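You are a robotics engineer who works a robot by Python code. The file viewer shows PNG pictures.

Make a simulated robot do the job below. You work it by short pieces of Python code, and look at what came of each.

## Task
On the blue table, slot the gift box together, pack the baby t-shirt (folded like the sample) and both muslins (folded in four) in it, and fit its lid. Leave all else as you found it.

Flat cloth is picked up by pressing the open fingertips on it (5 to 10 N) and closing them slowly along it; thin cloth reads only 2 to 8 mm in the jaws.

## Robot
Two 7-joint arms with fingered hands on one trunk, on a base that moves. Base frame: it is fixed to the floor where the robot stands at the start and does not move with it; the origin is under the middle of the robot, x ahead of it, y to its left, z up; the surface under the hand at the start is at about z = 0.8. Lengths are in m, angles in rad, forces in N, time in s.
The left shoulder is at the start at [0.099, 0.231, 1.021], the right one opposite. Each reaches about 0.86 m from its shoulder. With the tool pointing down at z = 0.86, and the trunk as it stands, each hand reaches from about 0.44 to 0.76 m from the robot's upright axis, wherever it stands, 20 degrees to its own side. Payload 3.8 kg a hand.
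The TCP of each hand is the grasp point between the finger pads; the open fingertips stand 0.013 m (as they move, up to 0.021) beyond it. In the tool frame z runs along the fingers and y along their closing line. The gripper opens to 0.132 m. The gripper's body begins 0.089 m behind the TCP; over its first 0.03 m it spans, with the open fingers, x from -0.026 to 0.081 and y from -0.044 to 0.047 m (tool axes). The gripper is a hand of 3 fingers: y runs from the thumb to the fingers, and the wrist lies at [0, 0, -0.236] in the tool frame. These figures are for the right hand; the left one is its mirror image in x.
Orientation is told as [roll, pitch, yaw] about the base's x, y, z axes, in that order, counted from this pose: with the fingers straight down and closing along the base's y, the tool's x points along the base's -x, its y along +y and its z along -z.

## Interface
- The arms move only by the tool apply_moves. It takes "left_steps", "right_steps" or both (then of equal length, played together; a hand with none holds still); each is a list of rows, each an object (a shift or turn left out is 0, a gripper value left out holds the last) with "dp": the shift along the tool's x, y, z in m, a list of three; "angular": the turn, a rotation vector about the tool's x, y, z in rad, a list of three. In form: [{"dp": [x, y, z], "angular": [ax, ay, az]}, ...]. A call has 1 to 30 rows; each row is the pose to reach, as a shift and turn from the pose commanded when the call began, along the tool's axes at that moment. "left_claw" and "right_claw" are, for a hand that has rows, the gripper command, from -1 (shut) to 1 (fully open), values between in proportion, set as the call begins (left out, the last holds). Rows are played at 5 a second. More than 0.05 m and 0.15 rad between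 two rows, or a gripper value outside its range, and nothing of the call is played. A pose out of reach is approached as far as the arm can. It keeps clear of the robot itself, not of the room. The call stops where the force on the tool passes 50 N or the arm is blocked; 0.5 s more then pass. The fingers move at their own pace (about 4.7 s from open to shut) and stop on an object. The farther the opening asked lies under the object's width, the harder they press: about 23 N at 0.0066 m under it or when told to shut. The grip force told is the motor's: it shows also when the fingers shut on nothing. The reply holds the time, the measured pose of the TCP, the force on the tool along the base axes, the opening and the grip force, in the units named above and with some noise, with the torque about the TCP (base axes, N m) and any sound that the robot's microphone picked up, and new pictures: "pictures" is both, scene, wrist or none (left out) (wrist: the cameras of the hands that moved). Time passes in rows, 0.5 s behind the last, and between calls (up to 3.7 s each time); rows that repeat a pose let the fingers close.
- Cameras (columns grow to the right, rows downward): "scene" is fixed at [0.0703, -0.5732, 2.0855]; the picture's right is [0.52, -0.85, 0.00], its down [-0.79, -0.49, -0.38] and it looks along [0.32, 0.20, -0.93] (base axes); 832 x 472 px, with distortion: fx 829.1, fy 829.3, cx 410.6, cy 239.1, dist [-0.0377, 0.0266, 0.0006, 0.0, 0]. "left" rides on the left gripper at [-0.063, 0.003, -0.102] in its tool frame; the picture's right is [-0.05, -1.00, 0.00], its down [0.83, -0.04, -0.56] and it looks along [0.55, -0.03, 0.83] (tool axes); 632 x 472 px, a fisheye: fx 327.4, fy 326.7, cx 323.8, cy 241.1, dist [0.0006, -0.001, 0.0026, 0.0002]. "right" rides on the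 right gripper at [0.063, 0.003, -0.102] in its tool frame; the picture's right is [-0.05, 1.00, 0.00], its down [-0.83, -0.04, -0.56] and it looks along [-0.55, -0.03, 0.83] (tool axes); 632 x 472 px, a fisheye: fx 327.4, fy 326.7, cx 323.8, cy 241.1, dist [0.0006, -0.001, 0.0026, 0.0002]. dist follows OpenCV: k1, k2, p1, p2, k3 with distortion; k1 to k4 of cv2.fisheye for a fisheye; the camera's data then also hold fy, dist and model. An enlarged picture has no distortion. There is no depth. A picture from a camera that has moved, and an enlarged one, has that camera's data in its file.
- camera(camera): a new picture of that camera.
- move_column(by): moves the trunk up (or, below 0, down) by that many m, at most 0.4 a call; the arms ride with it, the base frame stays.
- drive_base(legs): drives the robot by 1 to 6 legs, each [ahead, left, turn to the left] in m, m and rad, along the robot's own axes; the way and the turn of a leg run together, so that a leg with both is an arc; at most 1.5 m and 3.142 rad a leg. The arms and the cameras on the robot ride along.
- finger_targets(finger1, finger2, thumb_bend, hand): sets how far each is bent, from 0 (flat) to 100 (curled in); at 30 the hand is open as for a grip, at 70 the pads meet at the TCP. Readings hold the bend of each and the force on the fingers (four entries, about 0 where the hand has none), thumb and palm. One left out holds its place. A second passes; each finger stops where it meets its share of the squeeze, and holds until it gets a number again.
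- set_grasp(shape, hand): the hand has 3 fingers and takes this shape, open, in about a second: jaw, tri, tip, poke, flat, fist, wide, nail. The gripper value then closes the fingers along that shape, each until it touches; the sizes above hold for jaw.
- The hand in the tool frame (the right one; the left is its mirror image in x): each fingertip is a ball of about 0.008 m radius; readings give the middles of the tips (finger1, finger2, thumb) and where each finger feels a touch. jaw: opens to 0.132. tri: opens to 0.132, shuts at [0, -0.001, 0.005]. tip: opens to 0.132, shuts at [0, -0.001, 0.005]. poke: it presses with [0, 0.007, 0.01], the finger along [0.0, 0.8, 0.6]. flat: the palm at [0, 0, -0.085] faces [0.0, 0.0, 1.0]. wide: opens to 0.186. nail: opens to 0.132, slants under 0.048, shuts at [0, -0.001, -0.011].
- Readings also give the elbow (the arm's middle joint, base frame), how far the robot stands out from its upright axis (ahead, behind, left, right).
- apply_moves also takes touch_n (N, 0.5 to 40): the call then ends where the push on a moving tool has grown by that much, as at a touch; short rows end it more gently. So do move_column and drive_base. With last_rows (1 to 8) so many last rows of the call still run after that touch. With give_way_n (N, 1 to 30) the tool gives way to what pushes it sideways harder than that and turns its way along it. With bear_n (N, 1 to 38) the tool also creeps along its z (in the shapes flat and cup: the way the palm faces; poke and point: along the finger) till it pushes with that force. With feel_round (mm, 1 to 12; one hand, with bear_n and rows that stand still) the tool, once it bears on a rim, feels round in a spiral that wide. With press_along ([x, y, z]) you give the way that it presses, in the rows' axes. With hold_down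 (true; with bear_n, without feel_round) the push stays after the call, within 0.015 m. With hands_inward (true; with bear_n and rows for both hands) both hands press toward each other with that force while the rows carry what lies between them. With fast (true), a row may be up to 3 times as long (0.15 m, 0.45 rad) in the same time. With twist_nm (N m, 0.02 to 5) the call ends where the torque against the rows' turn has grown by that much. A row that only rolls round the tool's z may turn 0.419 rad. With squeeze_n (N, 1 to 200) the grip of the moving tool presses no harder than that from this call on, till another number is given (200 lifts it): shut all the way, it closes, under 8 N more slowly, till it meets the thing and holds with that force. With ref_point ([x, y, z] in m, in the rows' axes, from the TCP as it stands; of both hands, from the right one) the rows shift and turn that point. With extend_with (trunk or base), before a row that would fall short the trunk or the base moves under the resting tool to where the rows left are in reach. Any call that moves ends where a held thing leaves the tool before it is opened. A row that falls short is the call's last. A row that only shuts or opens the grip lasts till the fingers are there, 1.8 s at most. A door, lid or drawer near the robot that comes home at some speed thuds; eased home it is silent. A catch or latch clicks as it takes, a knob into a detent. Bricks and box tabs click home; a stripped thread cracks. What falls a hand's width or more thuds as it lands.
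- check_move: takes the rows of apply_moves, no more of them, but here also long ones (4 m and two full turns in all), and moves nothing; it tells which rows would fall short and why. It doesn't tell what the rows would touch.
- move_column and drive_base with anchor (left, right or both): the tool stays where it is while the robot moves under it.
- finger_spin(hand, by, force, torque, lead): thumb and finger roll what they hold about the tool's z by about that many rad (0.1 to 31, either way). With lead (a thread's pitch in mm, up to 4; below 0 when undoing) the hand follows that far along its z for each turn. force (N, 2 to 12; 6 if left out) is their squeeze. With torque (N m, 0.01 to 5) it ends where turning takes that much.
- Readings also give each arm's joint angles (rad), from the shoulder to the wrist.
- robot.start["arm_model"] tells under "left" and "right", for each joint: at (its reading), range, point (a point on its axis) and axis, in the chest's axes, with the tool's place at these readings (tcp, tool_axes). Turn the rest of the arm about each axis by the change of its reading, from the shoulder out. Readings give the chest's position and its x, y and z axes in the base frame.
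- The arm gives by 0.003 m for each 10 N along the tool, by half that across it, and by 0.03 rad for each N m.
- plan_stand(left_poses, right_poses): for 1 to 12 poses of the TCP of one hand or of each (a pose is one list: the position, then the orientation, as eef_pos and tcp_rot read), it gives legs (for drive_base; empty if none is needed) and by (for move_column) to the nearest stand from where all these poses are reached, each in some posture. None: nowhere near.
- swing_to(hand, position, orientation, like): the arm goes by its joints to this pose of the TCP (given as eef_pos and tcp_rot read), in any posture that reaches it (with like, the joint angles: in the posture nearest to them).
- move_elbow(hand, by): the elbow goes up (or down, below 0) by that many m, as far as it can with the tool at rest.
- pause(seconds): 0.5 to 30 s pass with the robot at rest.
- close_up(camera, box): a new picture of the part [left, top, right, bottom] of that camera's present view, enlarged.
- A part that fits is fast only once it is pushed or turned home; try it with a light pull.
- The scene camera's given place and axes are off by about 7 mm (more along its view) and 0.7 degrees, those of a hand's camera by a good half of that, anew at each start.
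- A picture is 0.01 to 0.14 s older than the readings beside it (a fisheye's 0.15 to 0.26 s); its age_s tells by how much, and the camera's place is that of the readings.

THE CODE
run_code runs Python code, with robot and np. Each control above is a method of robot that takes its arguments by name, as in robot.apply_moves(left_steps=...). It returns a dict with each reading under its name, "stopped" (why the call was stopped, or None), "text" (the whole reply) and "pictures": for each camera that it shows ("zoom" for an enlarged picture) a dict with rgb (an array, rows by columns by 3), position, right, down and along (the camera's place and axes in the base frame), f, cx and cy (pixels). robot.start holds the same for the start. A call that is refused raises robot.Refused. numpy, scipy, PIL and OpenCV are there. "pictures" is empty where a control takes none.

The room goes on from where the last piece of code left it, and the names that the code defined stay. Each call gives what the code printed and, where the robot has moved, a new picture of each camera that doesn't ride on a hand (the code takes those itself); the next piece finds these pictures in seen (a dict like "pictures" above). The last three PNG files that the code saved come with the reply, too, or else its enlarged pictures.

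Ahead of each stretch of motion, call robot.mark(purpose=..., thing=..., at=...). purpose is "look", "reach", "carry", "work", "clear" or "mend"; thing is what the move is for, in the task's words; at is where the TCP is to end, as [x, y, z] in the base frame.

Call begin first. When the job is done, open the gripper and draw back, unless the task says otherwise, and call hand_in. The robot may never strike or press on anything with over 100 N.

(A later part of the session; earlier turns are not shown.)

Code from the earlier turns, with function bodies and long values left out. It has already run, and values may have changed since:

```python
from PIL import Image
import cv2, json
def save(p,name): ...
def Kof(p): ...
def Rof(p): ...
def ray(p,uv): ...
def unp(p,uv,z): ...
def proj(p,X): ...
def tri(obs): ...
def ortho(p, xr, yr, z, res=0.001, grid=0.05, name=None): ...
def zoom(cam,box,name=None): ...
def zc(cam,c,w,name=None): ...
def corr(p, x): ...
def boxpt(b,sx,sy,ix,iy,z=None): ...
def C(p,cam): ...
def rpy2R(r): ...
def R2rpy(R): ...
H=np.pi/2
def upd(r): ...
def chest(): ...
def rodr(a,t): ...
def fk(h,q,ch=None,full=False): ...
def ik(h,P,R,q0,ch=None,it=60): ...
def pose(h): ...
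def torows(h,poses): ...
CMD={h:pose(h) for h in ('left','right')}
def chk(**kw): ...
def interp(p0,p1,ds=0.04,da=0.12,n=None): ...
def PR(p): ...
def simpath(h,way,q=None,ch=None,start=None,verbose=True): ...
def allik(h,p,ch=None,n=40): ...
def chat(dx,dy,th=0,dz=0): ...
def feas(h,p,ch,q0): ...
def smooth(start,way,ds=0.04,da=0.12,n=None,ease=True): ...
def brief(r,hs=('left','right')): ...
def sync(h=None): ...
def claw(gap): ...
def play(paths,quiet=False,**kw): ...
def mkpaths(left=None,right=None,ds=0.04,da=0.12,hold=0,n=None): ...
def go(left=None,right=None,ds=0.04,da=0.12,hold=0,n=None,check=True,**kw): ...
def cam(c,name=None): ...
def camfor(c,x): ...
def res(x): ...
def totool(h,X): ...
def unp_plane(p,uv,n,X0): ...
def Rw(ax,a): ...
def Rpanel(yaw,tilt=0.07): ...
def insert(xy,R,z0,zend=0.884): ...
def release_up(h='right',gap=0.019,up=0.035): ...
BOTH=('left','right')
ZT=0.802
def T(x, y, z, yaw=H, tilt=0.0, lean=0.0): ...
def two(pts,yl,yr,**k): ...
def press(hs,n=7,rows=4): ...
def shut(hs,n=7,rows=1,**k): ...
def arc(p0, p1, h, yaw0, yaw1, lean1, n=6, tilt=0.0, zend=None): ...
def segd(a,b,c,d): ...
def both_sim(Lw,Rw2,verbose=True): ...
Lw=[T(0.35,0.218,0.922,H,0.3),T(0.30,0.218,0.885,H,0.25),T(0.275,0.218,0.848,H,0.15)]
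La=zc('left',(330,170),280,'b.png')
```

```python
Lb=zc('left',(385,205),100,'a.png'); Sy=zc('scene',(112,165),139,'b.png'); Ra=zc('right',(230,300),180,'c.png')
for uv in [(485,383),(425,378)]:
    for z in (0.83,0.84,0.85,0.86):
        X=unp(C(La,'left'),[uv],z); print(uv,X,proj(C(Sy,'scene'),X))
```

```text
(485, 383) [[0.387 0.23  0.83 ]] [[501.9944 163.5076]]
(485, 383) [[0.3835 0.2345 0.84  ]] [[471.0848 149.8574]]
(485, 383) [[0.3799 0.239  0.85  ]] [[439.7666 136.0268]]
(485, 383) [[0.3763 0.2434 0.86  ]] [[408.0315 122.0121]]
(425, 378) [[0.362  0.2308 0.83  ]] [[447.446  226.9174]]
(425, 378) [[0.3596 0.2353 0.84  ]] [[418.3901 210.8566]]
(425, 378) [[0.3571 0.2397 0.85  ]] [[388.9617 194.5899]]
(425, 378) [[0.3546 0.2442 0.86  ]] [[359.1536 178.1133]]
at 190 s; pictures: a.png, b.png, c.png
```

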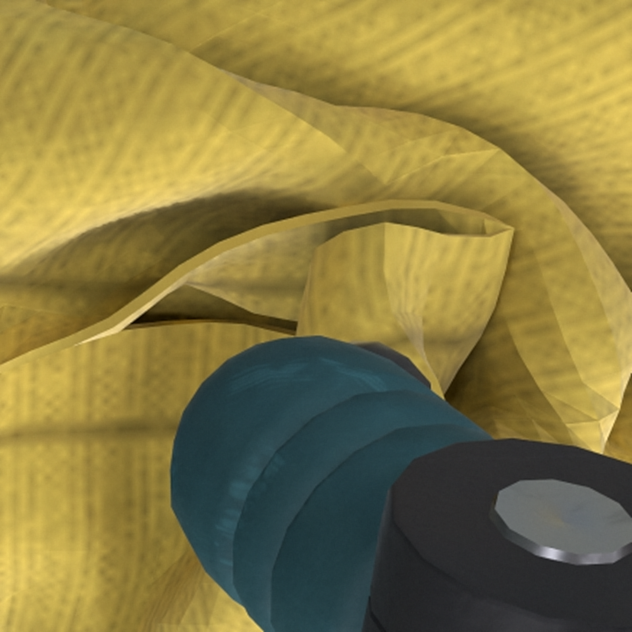

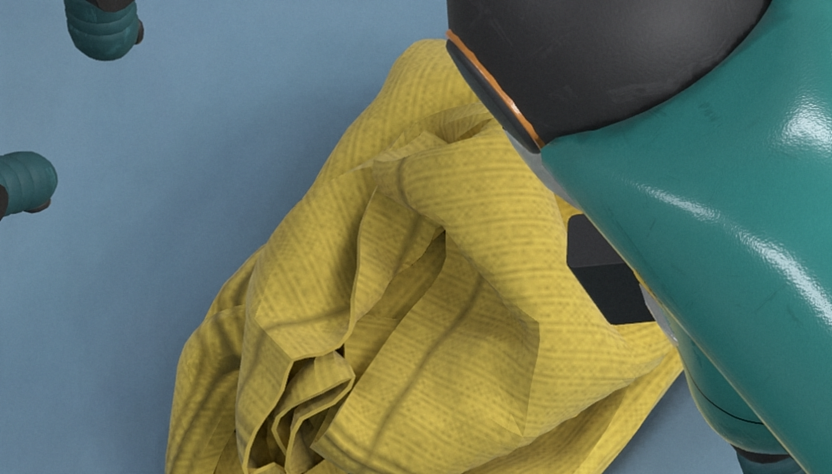

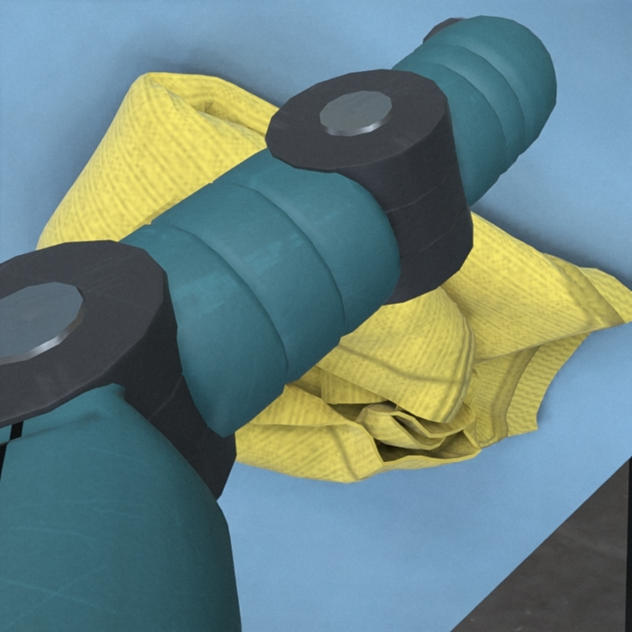

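```python
qL=C(Lb,'left'); qS=C(Sy,'scene')
im=Sy['rgb'].copy()
cols=[(255,0,0),(0,255,0),(0,0,255),(255,0,255),(0,255,255)]
for uv,c in zip([(513,229),(385,224),(315,250),(125,325),(605,445)],cols):
    pts=[proj(qS,unp(qL,[uv],z))[0] for z in (0.82,0.83,0.84,0.85,0.86,0.87)]
    for p_ in pts: cv2.circle(im,(int(p_[0]),int(p_[1])),1,c,-1)
Image.fromarray(im[60:400,280:600]).resize((960,1020),Image.BICUBIC).save('a.png')
```

```text
at 190 s; pictures: a.png
```

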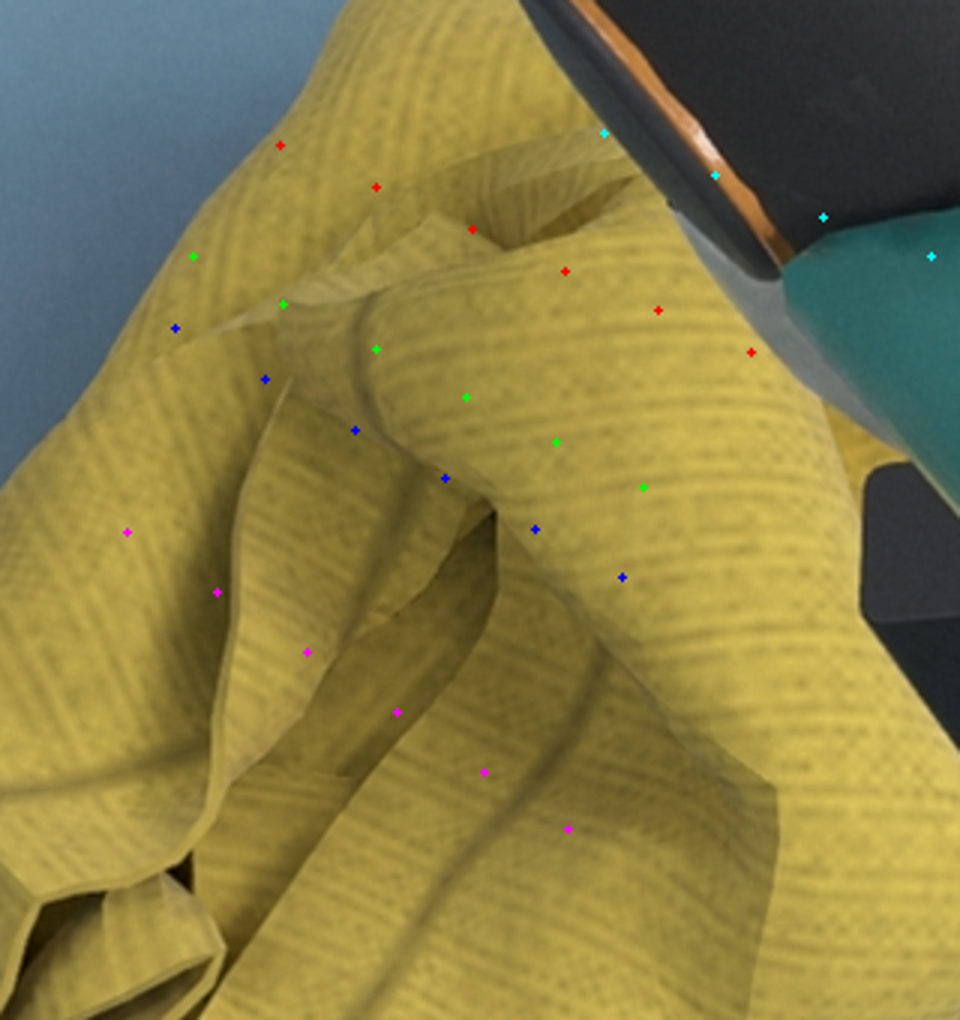

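```python
sync()
robot.mark(purpose='mend',thing='baby t-shirt',at=[0.364,0.231,0.855])
Lw=[T(0.32,0.37,0.97,H,0,-0.05),T(0.33,0.43,0.97,H,0,-0.1)]
Rw_=[T(0.355,0.12,0.94,1.8),T(0.364,0.222,0.90,H),T(0.364,0.229,0.88,H)]
both_sim(Lw+Lw[-1:],Rw_)
r=go(left=Lw,right=Rw_,ds=0.035,hold=1,right_claw=claw(0.03))
R5=cam('right','a.png'); La=zc('left',(350,245),200,'b.png'); Ra=zc('right',(325,190),220,'c.png')
```

```text
L [0.32 0.37 0.97] [2.1  1.65 1.14] 0.000 R [0.355 0.12  0.94 ] [1.84 1.58 1.2 ] 0.000 gap 0.257
L [0.33 0.43 0.97] [2.05 1.68 0.93] 0.000 R [0.364 0.222 0.9  ] [1.61 1.5  1.48] 0.000 gap 0.221
L [0.33 0.43 0.97] [2.05 1.68 0.93] 0.000 R [0.364 0.229 0.88 ] [1.61 1.47 1.5 ] 0.000 gap 0.214
every row is in reach
t 192.6 stopped None
 left [0.3298, 0.4308, 0.9715] [0.0, 0.092, 1.573] F[0.0, -0.5, -0.2] T[0.09, 0.02, -0.01] gap 0.0307 grip 0.1 q[ 2.49  1.69 -1.42  2.04 -1.03  1.72  0.95]
 right [0.3632, 0.2288, 0.8794] [-0.002, 0.005, 1.576] F[0.1, 0.0, 0.2] T[-0.01, 0.01, 0.0] gap 0.0300 grip 0.1 q[ 2.55  0.61 -1.61  1.61 -1.12  1.4   1.46]
 left joints allow a turn about the tool's z of: [4.014, -2.094]
 right joints allow a turn about the tool's z of: [1.745, -4.538]
at 193 s; pictures: scene, a.png, b.png, c.png
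```

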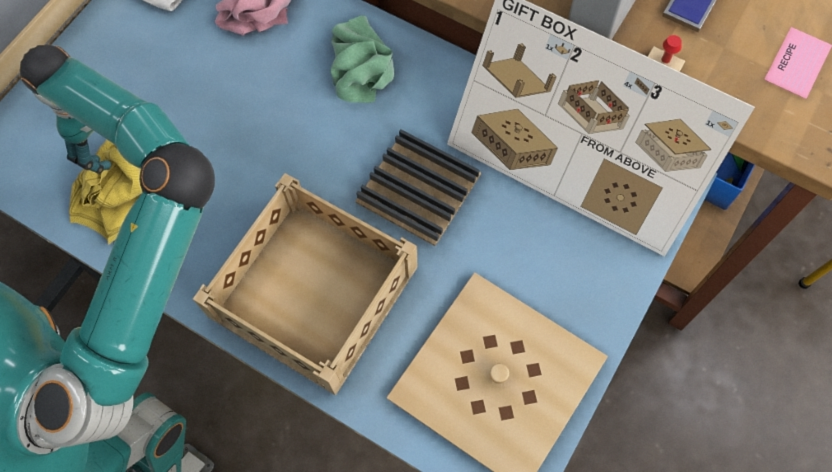

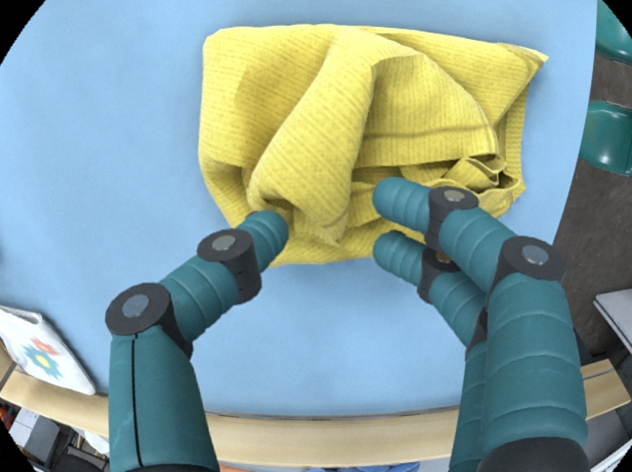

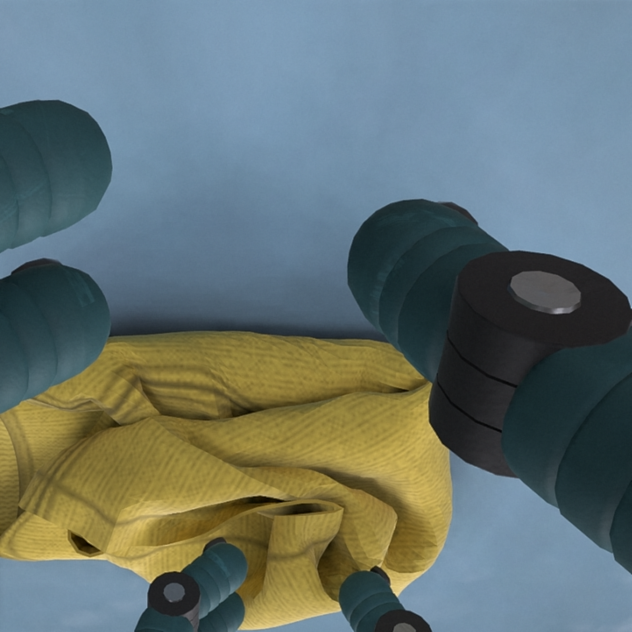

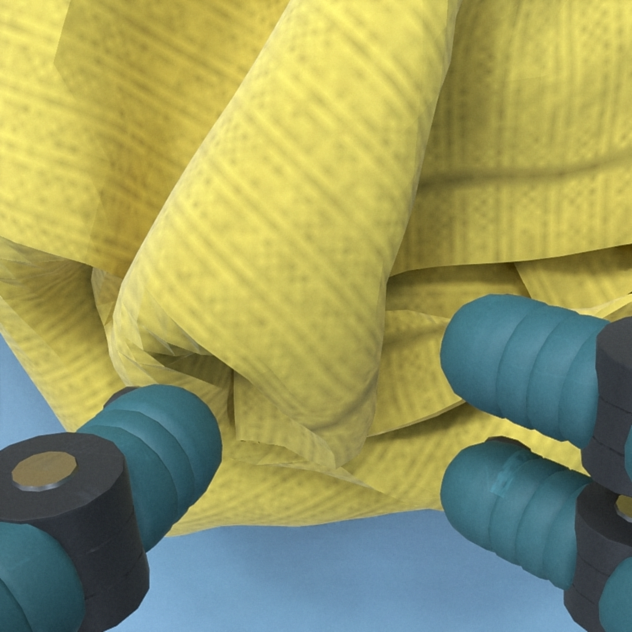

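```python
sync()
r=go(right=[T(0.365,0.231,0.854,H)],n=3)
r=play({'right':[CMD['right']]*3},right_claw=-1)
R6=cam('right'); La=zc('left',(350,290),150,'b.png')
r=go(right=[T(0.352,0.218,0.878,H),T(0.32,0.19,0.885,H,0.1),T(0.285,0.172,0.868,H,0.2)],ds=0.02,hold=1)
R5=cam('right'); Lb=zc('left',(300,300),200,'c.png')
Image.fromarray(np.hstack([R6['rgb'],R5['rgb']])).save('a.png')
```

```text
t 193.6 stopped None
 right [0.3658, 0.2312, 0.8536] [0.004, -0.002, 1.568] F[0.0, 0.0, 0.3] T[-0.01, -0.02, 0.0] gap 0.0300 grip 0.1 q[ 2.51  0.6  -1.63  1.62 -1.16  1.36  1.48]
 right joints allow a turn about the tool's z of: [1.92, -4.538]
t 196.0 stopped None
 right [0.3657, 0.2313, 0.8538] [0.004, -0.003, 1.568] F[-0.1, -0.1, 0.3] T[0.01, -0.01, -0.01] gap 0.0000 grip 22.6 q[ 2.51  0.6  -1.63  1.62 -1.16  1.36  1.48]
 right joints allow a turn about the tool's z of: [1.92, -4.538]
t 199.2 stopped None
 right [0.2851, 0.1726, 0.8679] [-0.197, 0.0, 1.567] F[0.0, 0.0, 0.3] T[0.01, -0.01, 0.0] gap 0.0000 grip 23.2 q[ 2.67  0.78 -1.64  2.17 -1.32  1.26  1.89]
 right joints allow a turn about the tool's z of: [1.222, -4.887]
at 200 s; pictures: scene, b.png, c.png, a.png
```

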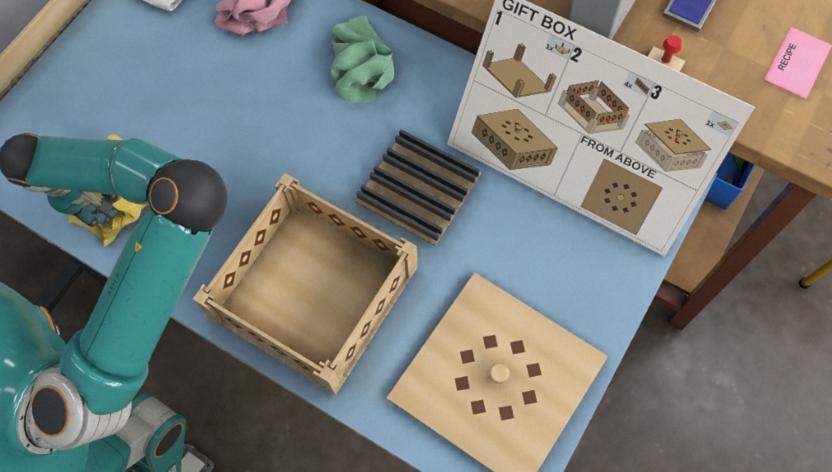

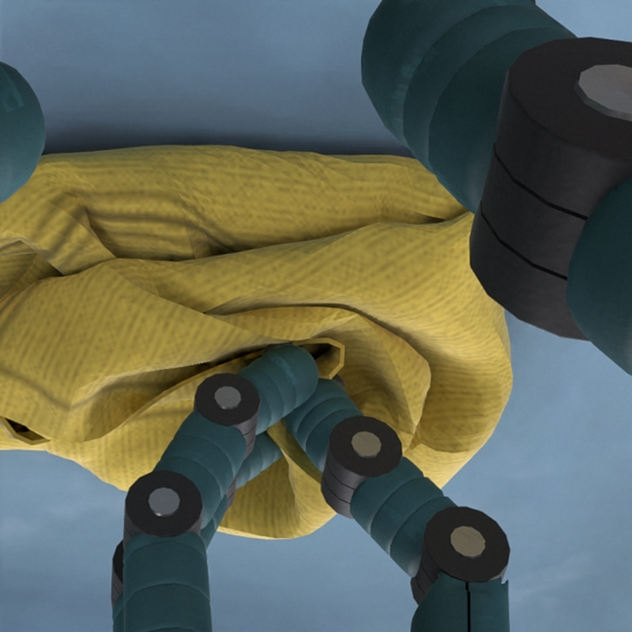

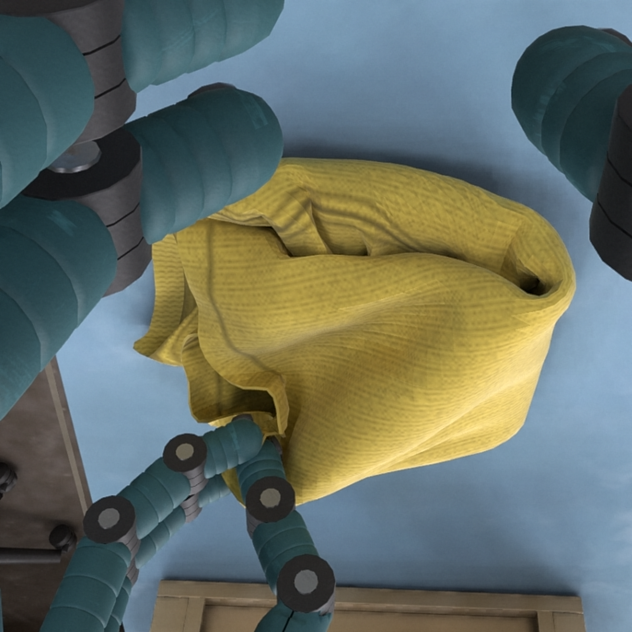

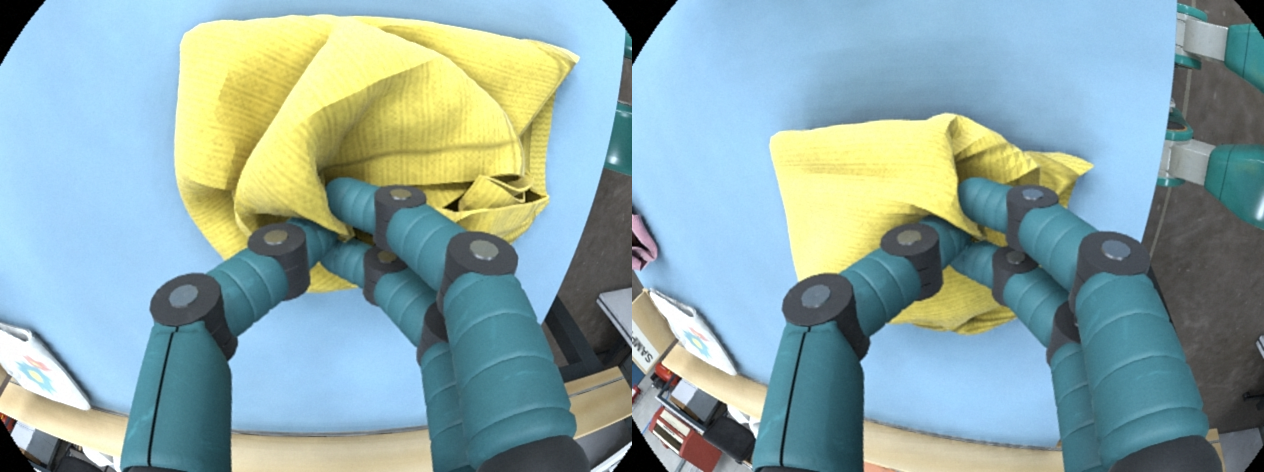

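```python
sync()
r=go(right=[T(0.272,0.163,0.855,H+0.35,0.2,0.1),T(0.264,0.158,0.842,H+0.7,0.2,0.25)],ds=0.012,da=0.1)
sync()
robot.mark(purpose='clear',thing='baby t-shirt',at=[0.30,0.05,0.96])
r=play({'right':[CMD['right']]*3},right_claw=claw(0.028),quiet=True)
r=go(right=[T(0.255,0.145,0.86,H+0.7,0.1,0.2),T(0.27,0.10,0.92,H+0.4,0,0.1),T(0.30,0.06,0.96,H,0,0)],ds=0.03,hold=1)
Lb=zc('left',(320,290),200,'a.png'); Ra=zc('right',(320,290),230,'b.png'); Sz=zc('scene',(115,180),170,'c.png')
```

```text
t 201.9 stopped None
 right [0.2639, 0.158, 0.8422] [-0.312, -0.068, 2.257] F[0.2, -0.2, 0.1] T[0.03, -0.01, -0.01] gap 0.0000 grip 23.3 q[ 2.52  0.98 -1.61  2.43 -1.58  1.08  1.36]
 right joints allow a turn about the tool's z of: [1.571, -4.363]
t 205.6 stopped None
 right [0.3, 0.0592, 0.9607] [0.002, 0.004, 1.573] F[-0.3, 0.0, 0.2] T[-0.01, -0.06, 0.0] gap 0.0277 grip 0.2 q[ 2.64  1.19 -1.48  2.09 -0.99  1.57  1.45]
 right joints allow a turn about the tool's z of: [1.571, -4.712]
at 206 s; pictures: scene, a.png, b.png, c.png
```

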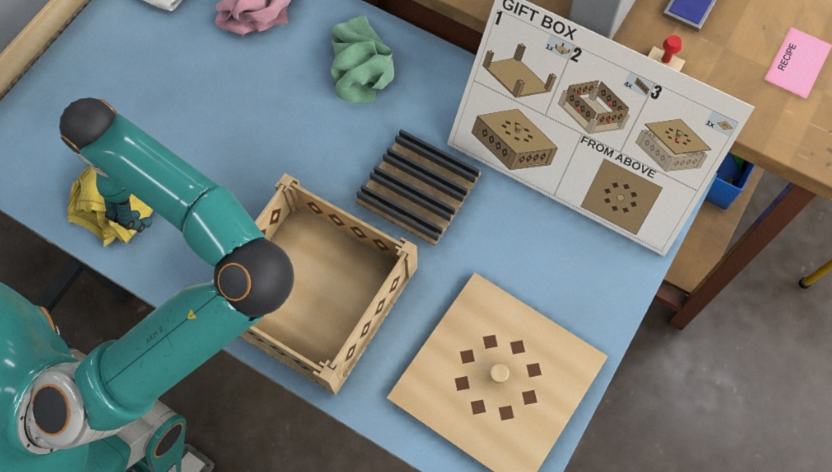

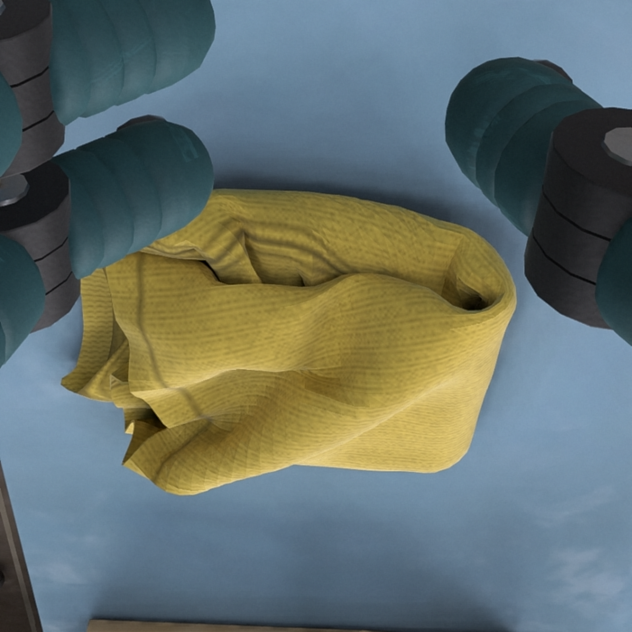

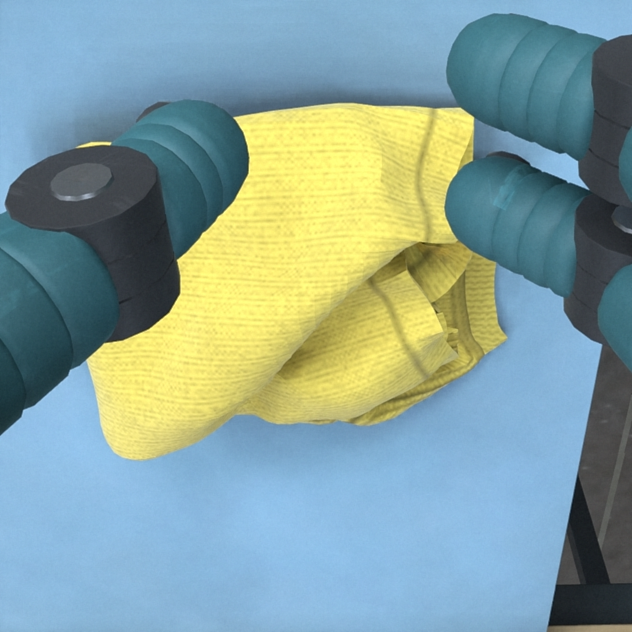

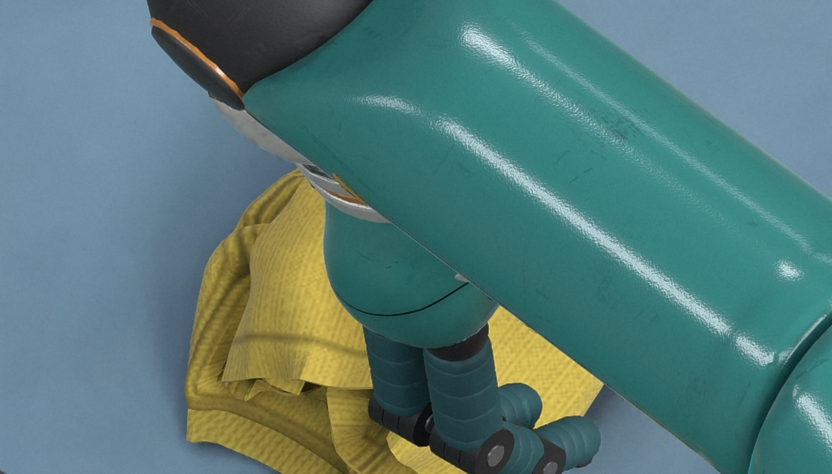

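```python
a=ortho(C(Lb,'left'),(0.2,0.46),(0.08,0.34),ZT+0.02,res=0.0005,grid=0.05)
b=ortho(C(Ra,'right'),(0.2,0.46),(0.08,0.34),ZT+0.02,res=0.0005,grid=0.05)
Image.fromarray(np.hstack([a,b])).save('a.png')
qL=C(Lb,'left'); qR=C(Ra,'right'); qS=C(Sz,'scene')
print('hem left corner',tri([(qR,(457,357)),(qS,(222,380))]))
print('hem mid',tri([(qL,(131,393)),(qR,(442,330)),(qS,(300,391))]))
print('hem right',tri([(qL,(122,464)),(qR,(473,118))]))
print('fold left top',tri([(qL,(505,305)),(qR,(118,452))]))
print('fold right',tri([(qL,(458,462)),(qR,(82,145))]))
print('neck',unp(qR,[(507,337)],ZT+0.004),unp(qL,[(61,381)],ZT+0.004))
```

```text
hem left corner (array([0.2572, 0.2415, 0.8268]), [0.0015233286938572395, 0.0015233286938572828])
hem mid (array([0.2662, 0.2048, 0.8461]), [0.0007414632863601214, 0.003238069767650611, 0.0035456983542581514])
hem right (array([0.256 , 0.1309, 0.8283]), [0.0010412637935732132, 0.0010412637935731561])
fold left top (array([0.3972, 0.2657, 0.8497]), [4.580457876552494e-05, 4.5804578765410384e-05])
fold right (array([0.3966, 0.1379, 0.8235]), [0.006177480950852089, 0.006177480950852097])
neck [[0.2333 0.2537 0.806 ]] [[0.2266 0.1579 0.806 ]]
at 206 s; pictures: a.png
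```

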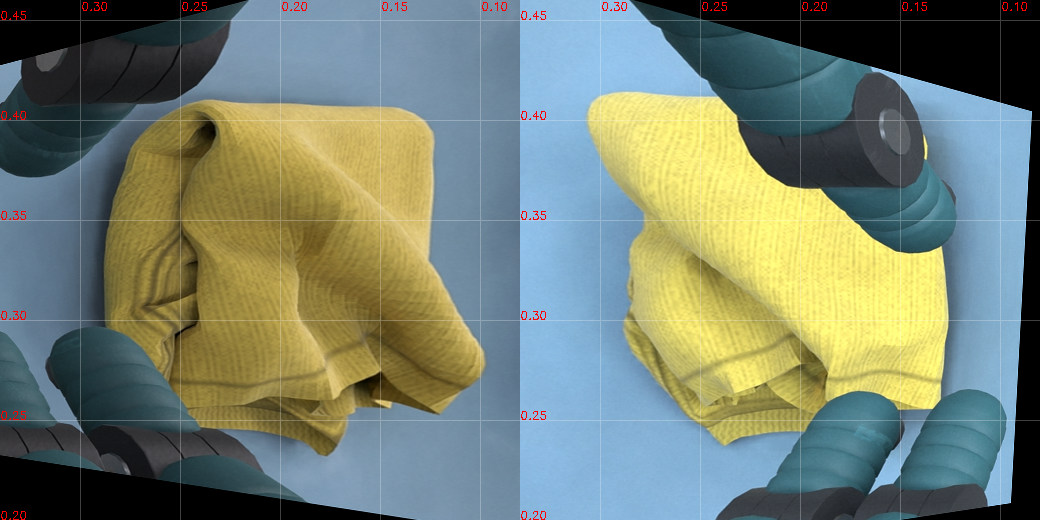

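```python
sync()
LN=0.32
Lw=[T(0.37,0.32,0.93,H,-0.1,-0.25),T(0.39,0.252,0.885,H,-0.2,-LN),T(0.39,0.25,0.828,H,-0.2,-LN)]
Rw_=[T(0.36,0.11,0.93,H,-0.1,0.2),T(0.39,0.157,0.885,H,-0.2,LN),T(0.39,0.159,0.828,H,-0.2,LN)]
both_sim(Lw,Rw_)
robot.mark(purpose='reach',thing='baby t-shirt',at=[0.39,0.159,0.822])
r=go(left=Lw,right=Rw_,ds=0.028,left_claw=claw(0.046),right_claw=claw(0.046),hold=1)
R6=cam('right'); L6=cam('left')
Image.fromarray(np.hstack([L6['rgb'],R6['rgb']])).save('a.png')
```

```text
L [0.37 0.32 0.93] [1.91 1.49 1.02] 0.000 R [0.36 0.11 0.93] [1.86 1.38 1.24] 0.000 gap 0.255
L [0.39  0.252 0.885] [1.77 1.38 1.  ] 0.000 R [0.39  0.157 0.885] [1.67 1.25 1.08] 0.000 gap 0.157
L [0.39  0.25  0.828] [1.8  1.27 0.98] 0.000 R [0.39  0.159 0.828] [1.7  1.14 1.07] 0.000 gap 0.153
every row is in reach
t 208.5 stopped None
 left [0.39, 0.2495, 0.8282] [0.2, 0.319, 1.573] F[0.2, -0.5, 0.3] T[0.05, 0.06, -0.02] gap 0.0462 grip 0.1 q[ 2.21  1.17 -1.55  1.8  -1.02  1.25  0.98]
 right [0.3907, 0.1596, 0.8279] [0.197, -0.324, 1.569] F[-0.2, 0.1, 0.6] T[-0.05, -0.06, -0.01] gap 0.0452 grip 0.0 q[ 2.24  0.94 -1.53  1.7  -1.05  1.21  1.12]
 left joints allow a turn about the tool's z of: [4.014, -2.618]
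 right joints allow a turn about the tool's z of: [2.618, -4.189]
at 208 s; pictures: scene, a.png
```

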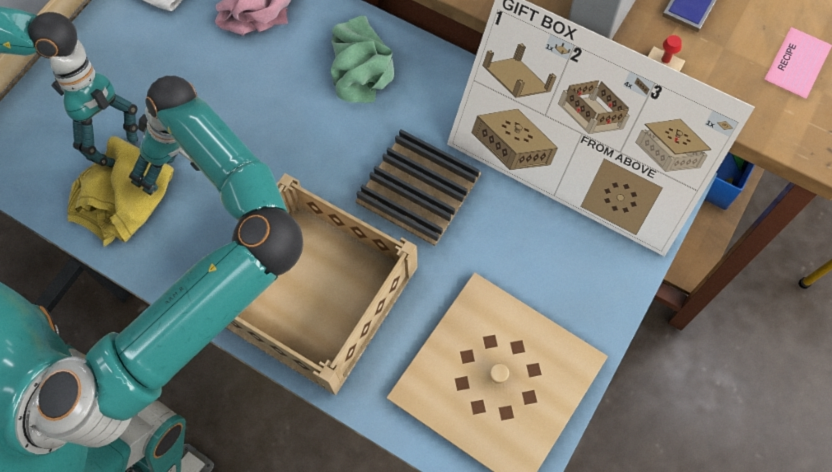

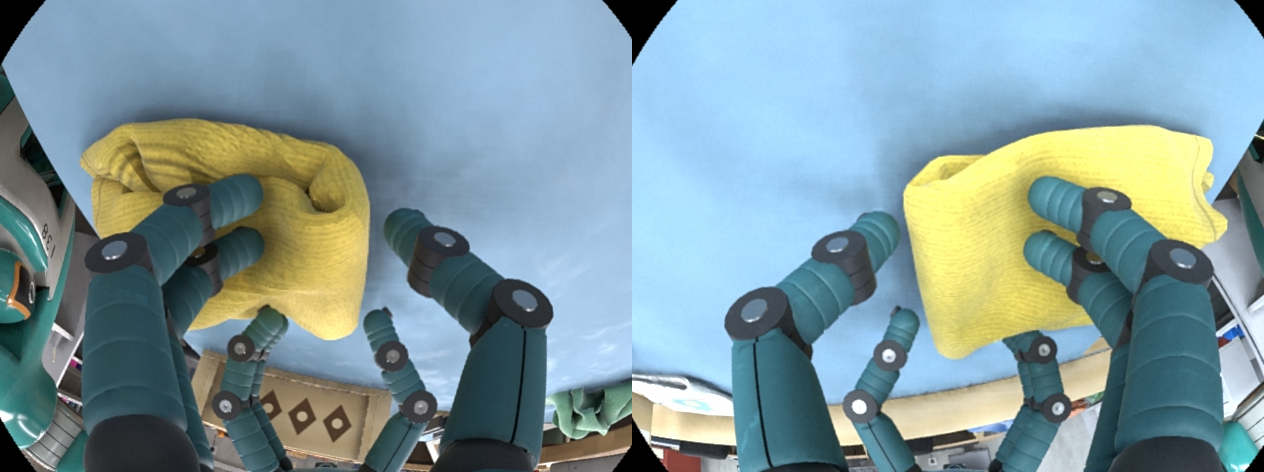

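```python
sync(); press(BOTH,n=5)
r=shut(BOTH,n=5,rows=4)
R6=cam('right'); L6=cam('left')
yl_,yr_=pose('left')[0][1],pose('right')[0][1]; x_=pose('left')[0][0]
robot.mark(purpose='carry',thing='baby t-shirt',at=[0.28,-0.234,0.85])
Lw=[T(x_,yl_,0.86,H,-0.15,-LN),T(x_,yl_+0.002,0.95,H,0.0,-LN),T(0.41,yl_+0.002-0.03,1.0,H,0.1,-LN),T(0.44,yl_+0.002-0.10,1.09,H,0.3,-LN)]
Rw_=[T(x_,yr_,0.86,H,-0.15,LN),T(x_,yr_-0.002,0.95,H,0.0,LN),T(0.41,yr_-0.002-0.03,1.0,H,0.1,LN),T(0.44,yr_-0.002-0.10,1.09,H,0.3,LN)]
r=go(left=Lw[:3],right=Rw_[:3],ds=0.022,hold=1)
R5=cam('right'); L5=cam('left')
Image.fromarray(np.vstack([np.hstack([L6['rgb'],R6['rgb']]),np.hstack([L5['rgb'],R5['rgb']])])).save('a.png')
Sz=zc('scene',(120,150),220,'b.png')
```

```text
t 211.1 stopped None
 left [0.3882, 0.2468, 0.8233] [0.197, 0.32, 1.571] F[0.7, 1.5, 5.0] T[0.03, -0.06, 0.02] gap 0.0446 grip 0.0 q[ 2.2   1.16 -1.55  1.81 -1.04  1.24  0.99]
 right [0.3892, 0.1627, 0.821] [0.192, -0.324, 1.569] F[0.7, -1.0, 3.9] T[-0.05, -0.11, -0.02] gap 0.0455 grip 0.0 q[ 2.23  0.94 -1.54  1.71 -1.07  1.19  1.13]
 left joints allow a turn about the tool's z of: [4.014, -2.618]
 right joints allow a turn about the tool's z of: [2.618, -4.189]
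t 214.1 stopped None
 left [0.3865, 0.2454, 0.822] [0.204, 0.321, 1.571] F[-1.4, -0.8, 5.6] T[0.02, 0.12, -0.05] gap 0.0063 grip 23.1 q[ 2.2   1.16 -1.55  1.81 -1.03  1.24  0.98]
 right [0.3876, 0.1637, 0.819] [0.199, -0.327, 1.569] F[-1.5, 0.4, 4.9] T[0.03, 0.02, 0.01] gap 0.0050 grip 22.8 q[ 2.23  0.93 -1.54  1.71 -1.06  1.19  1.13]
 left joints allow a turn about the tool's z of: [4.014, -2.618]
 right joints allow a turn about the tool's z of: [2.618, -4.189]
t 216.7 stopped None
 left [0.4109, 0.2176, 0.9969] [-0.104, 0.323, 1.571] F[0.0, -1.7, -0.7] T[-0.04, 0.03, -0.05] gap 0.0053 grip 22.7 q[ 2.54  1.17 -1.43  1.78 -1.06  1.38  1.2 ]
 right [0.4106, 0.1325, 0.9973] [-0.096, -0.312, 1.571] F[0.0, 1.9, -0.1] T[-0.03, 0.01, 0.03] gap 0.0050 grip 23.4 q[ 2.56  1.09 -1.44  1.74 -1.06  1.38  1.25]
 left joints allow a turn about the tool's z of: [4.363, -1.92]
 right joints allow a turn about the tool's z of: [1.92, -4.363]
at 218 s; pictures: scene, a.png, b.png
```

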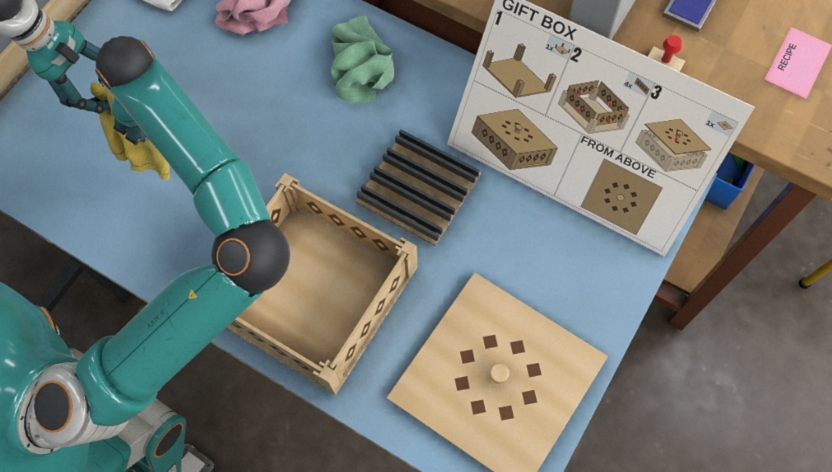

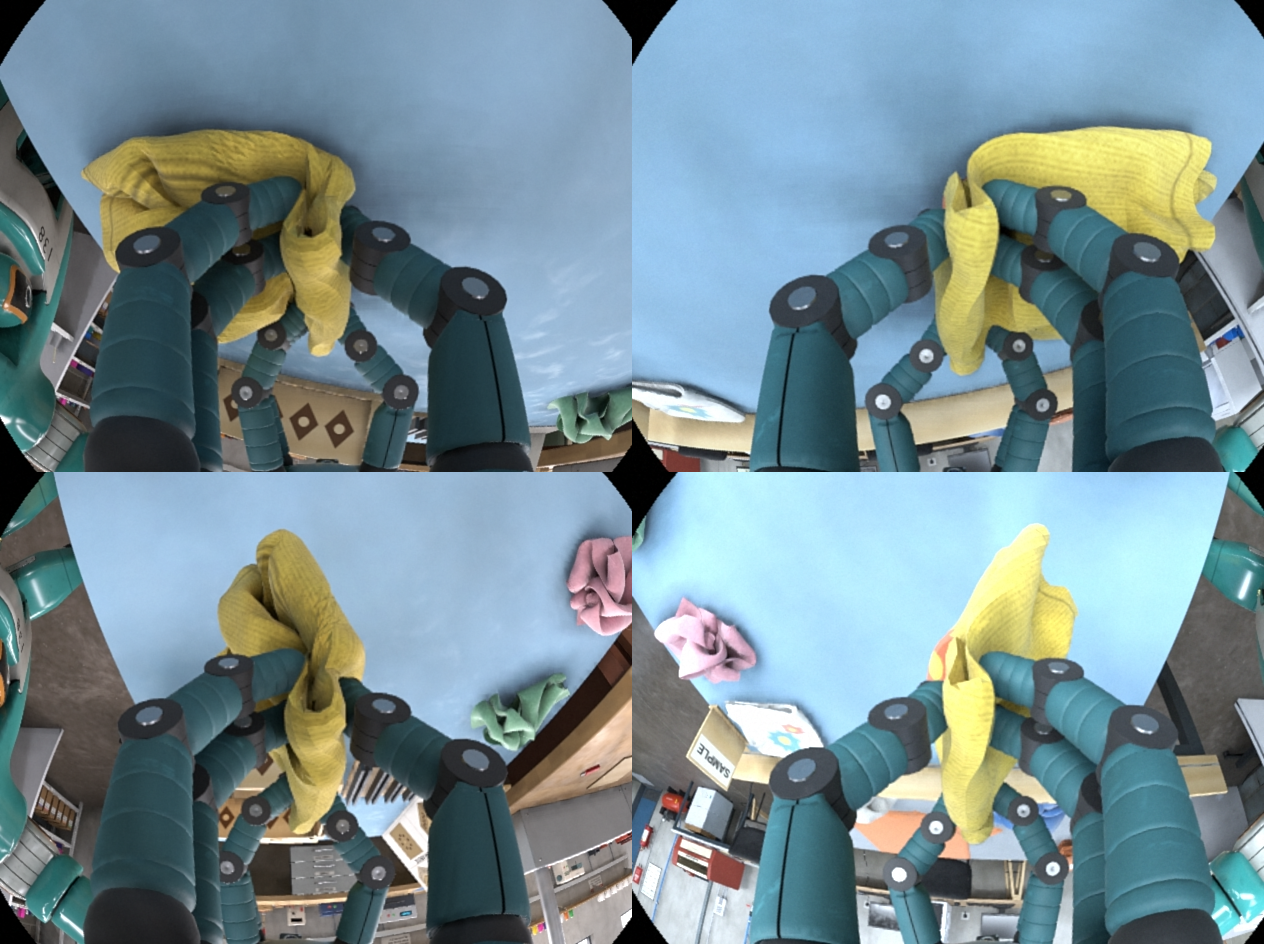

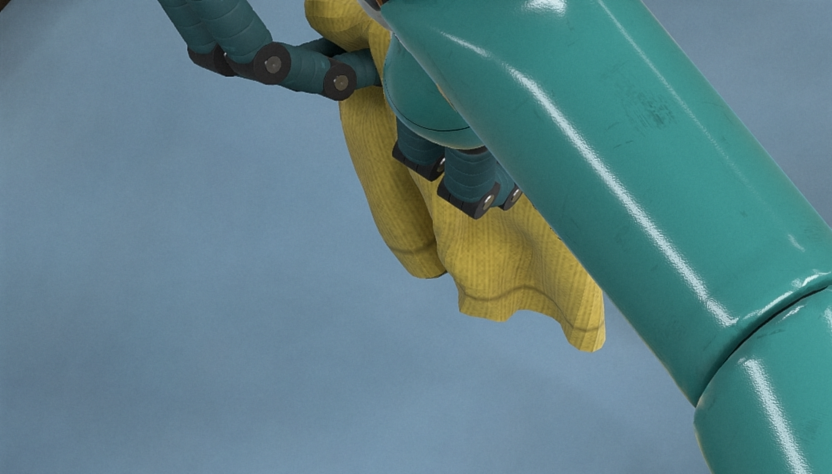

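```python
r=upd(robot.drive_base(legs=[[0.0,-0.075,0.0]])); brief(r); sync(); print(r['robot x, y, heading'],r['chest position'])
HW=0.0422; YB=-0.19
def pair(x,yc,z,tilt,hw=None,ln=LN): 
    hw=HW if hw is None else hw
    return T(x,yc+hw,z,H,tilt,-ln),T(x,yc-hw,z,H,tilt,ln)
def pairs(lst,**k):
    o=[pair(*p,**k) for p in lst]; return [a for a,b in o],[b for a,b in o]
plan=[(0.41,0.05,1.055,0.3),(0.41,-0.10,1.075,0.5),(0.41,YB,1.05,0.55),(0.41,YB,0.99,0.55),(0.38,YB,0.93,0.55),(0.34,YB,0.895,0.5),(0.315,YB,0.875,0.45)]
Lw,Rw_=pairs(plan); both_sim(Lw,Rw_)
```

```text
t 219.8 stopped None
 left [0.4112, 0.1435, 0.9967] [-0.104, 0.323, 1.572] F[0.1, -2.0, -0.2] T[0.04, 0.07, -0.05] gap 0.0053 grip 22.4 q[ 2.54  1.17 -1.43  1.78 -1.06  1.38  1.2 ]
 right [0.4105, 0.0582, 0.9973] [-0.096, -0.312, 1.573] F[-0.3, 1.6, 0.0] T[0.02, -0.04, 0.02] gap 0.0050 grip 22.8 q[ 2.56  1.09 -1.44  1.74 -1.06  1.38  1.25]
[-0.0867, 0.0815, 0.009] [-0.0335, 0.0853, 1.0057]
L [0.41  0.092 1.055] [1.76 1.42 1.41] 0.000 R [0.41  0.008 1.055] [1.86 1.43 1.3 ] 0.000 gap 0.145
L [ 0.41  -0.058  1.075] [1.52 1.44 1.65] 0.000 R [ 0.41  -0.142  1.075] [2.   1.44 1.05] 0.000 gap 0.140
L [ 0.41  -0.148  1.05 ] [1.27 1.41 1.68] 0.000 R [ 0.41  -0.232  1.05 ] [2.01 1.38 0.8 ] 0.000 gap 0.138
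L [ 0.41  -0.148  0.99 ] [1.4 1.3 1.8] 0.000 R [ 0.41  -0.232  0.99 ] [2.14 1.21 0.8 ] 0.000 gap 0.138
L [ 0.38  -0.148  0.93 ] [1.57 1.24 2.  ] 0.000 R [ 0.38  -0.232  0.93 ] [2.32 1.08 0.83] 0.000 gap 0.138
L [ 0.34  -0.148  0.895] [1.67 1.22 2.12] 0.000 R [ 0.34  -0.232  0.895] [2.43 1.07 0.8 ] 0.000 gap 0.140
L [ 0.315 -0.148  0.875] [1.72 1.19 2.18] 0.000 R [ 0.315 -0.233  0.875] [2.48 1.08 0.77] 0.001 gap 0.141
every row is in reach
at 220 s; pictures: scene
```

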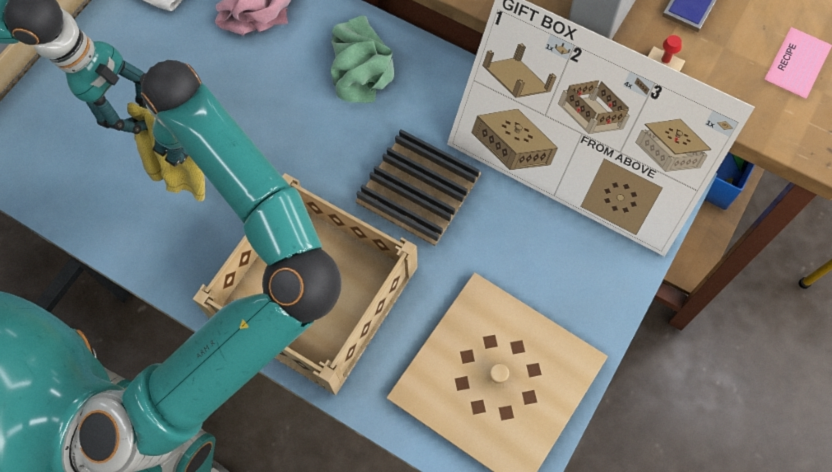

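```python
Lw,Rw_=pairs([(0.41,0.04,1.055,0.3),(0.412,-0.10,1.075,0.5),(0.415,YB,1.055,0.55),(0.415,YB,1.0,0.55)])
r=go(left=Lw,right=Rw_,ds=0.025,hold=2)
R5=cam('right'); L5=cam('left')
Image.fromarray(np.hstack([L5['rgb'],R5['rgb']])).save('a.png')
Sz=zc('scene',(310,270),330,'b.png')
```

```text
t 223.7 stopped None
 left [0.4149, -0.1483, 1.0003] [-0.546, 0.319, 1.574] F[0.1, -1.9, -0.2] T[0.03, 0.05, -0.05] gap 0.0050 grip 23.4 q[ 2.66  0.33 -1.4   1.36 -1.64  1.33  1.77]
 right [0.4141, -0.2314, 0.9996] [-0.551, -0.32, 1.573] F[-0.1, 2.1, 0.2] T[-0.06, 0.02, 0.0] gap 0.0046 grip 23.0 q[ 2.36  1.99 -1.35  2.11 -1.26  1.22  0.79]
 left joints allow a turn about the tool's z of: [4.712, -1.222]
 right joints allow a turn about the tool's z of: [2.094, -3.665]
at 225 s; pictures: scene, a.png, b.png
```

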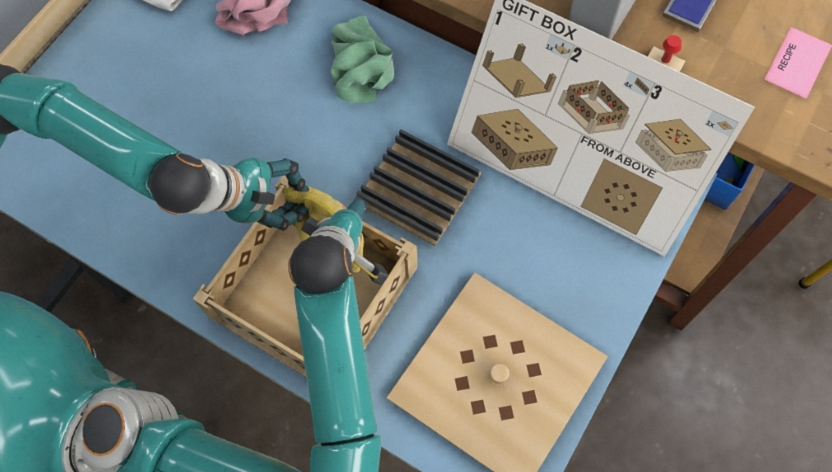

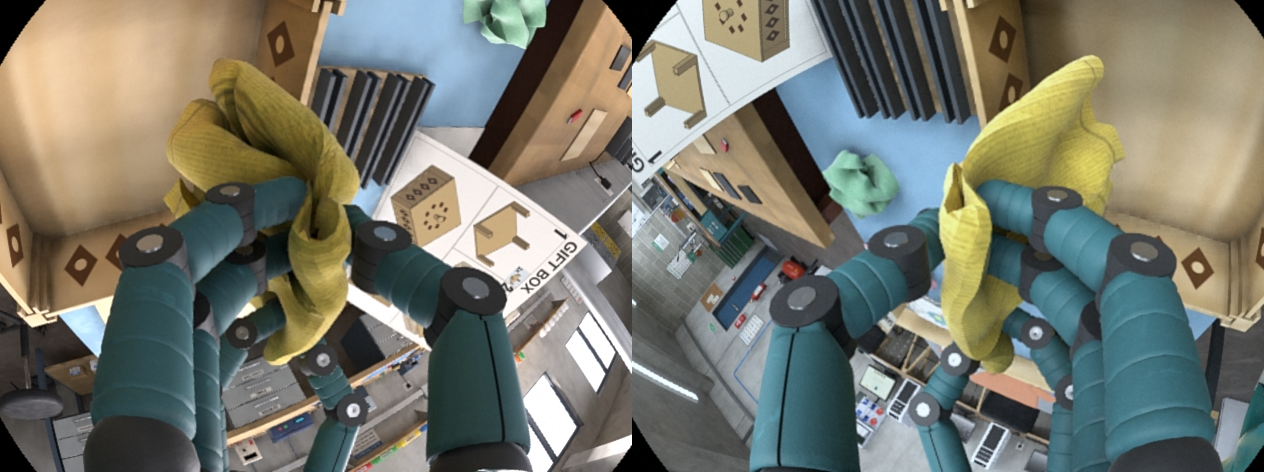

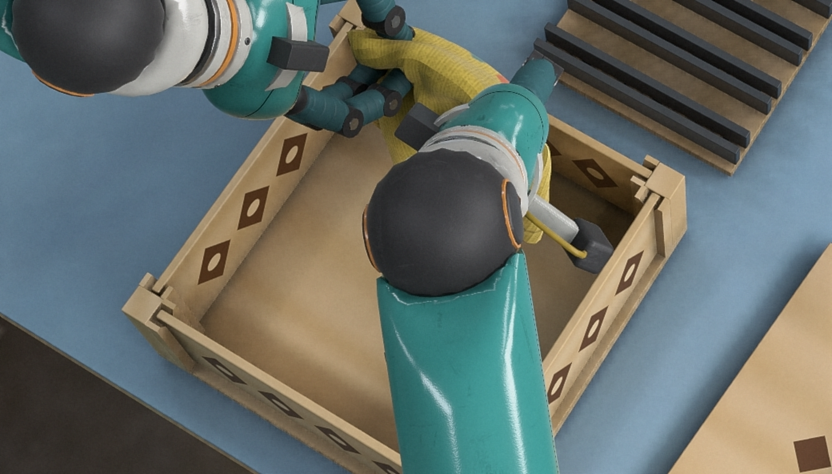

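```python
La=zc('left',(225,140),200,'a.png'); Ra=zc('right',(430,130),200,'b.png')
print(tri([(C(R5,'right'),(469,60)),(C(Sz,'scene'),(535,240))]))
for z in (0.85,0.87,0.89): print(z,unp(C(L5,'left'),[(218,60),(190,102),(165,195)],z).round(3).tolist(),unp(C(R5,'right'),[(469,60),(488,130),(492,155)],z).round(3).tolist())
```

```text
(array([ 0.3847, -0.2572,  0.8972]), [0.002539031061341188, 0.0025390310613410292])
0.85 [[0.413, -0.141, 0.85], [0.394, -0.171, 0.85], [0.369, -0.253, 0.85]] [[0.39, -0.243, 0.85], [0.375, -0.192, 0.85], [0.369, -0.171, 0.85]]
0.87 [[0.408, -0.133, 0.87], [0.391, -0.161, 0.87], [0.368, -0.235, 0.87]] [[0.387, -0.25, 0.87], [0.373, -0.204, 0.87], [0.368, -0.185, 0.87]]
0.89 [[0.402, -0.126, 0.89], [0.387, -0.15, 0.89], [0.367, -0.217, 0.89]] [[0.384, -0.257, 0.89], [0.372, -0.215, 0.89], [0.368, -0.198, 0.89]]
at 225 s; pictures: a.png, b.png
```

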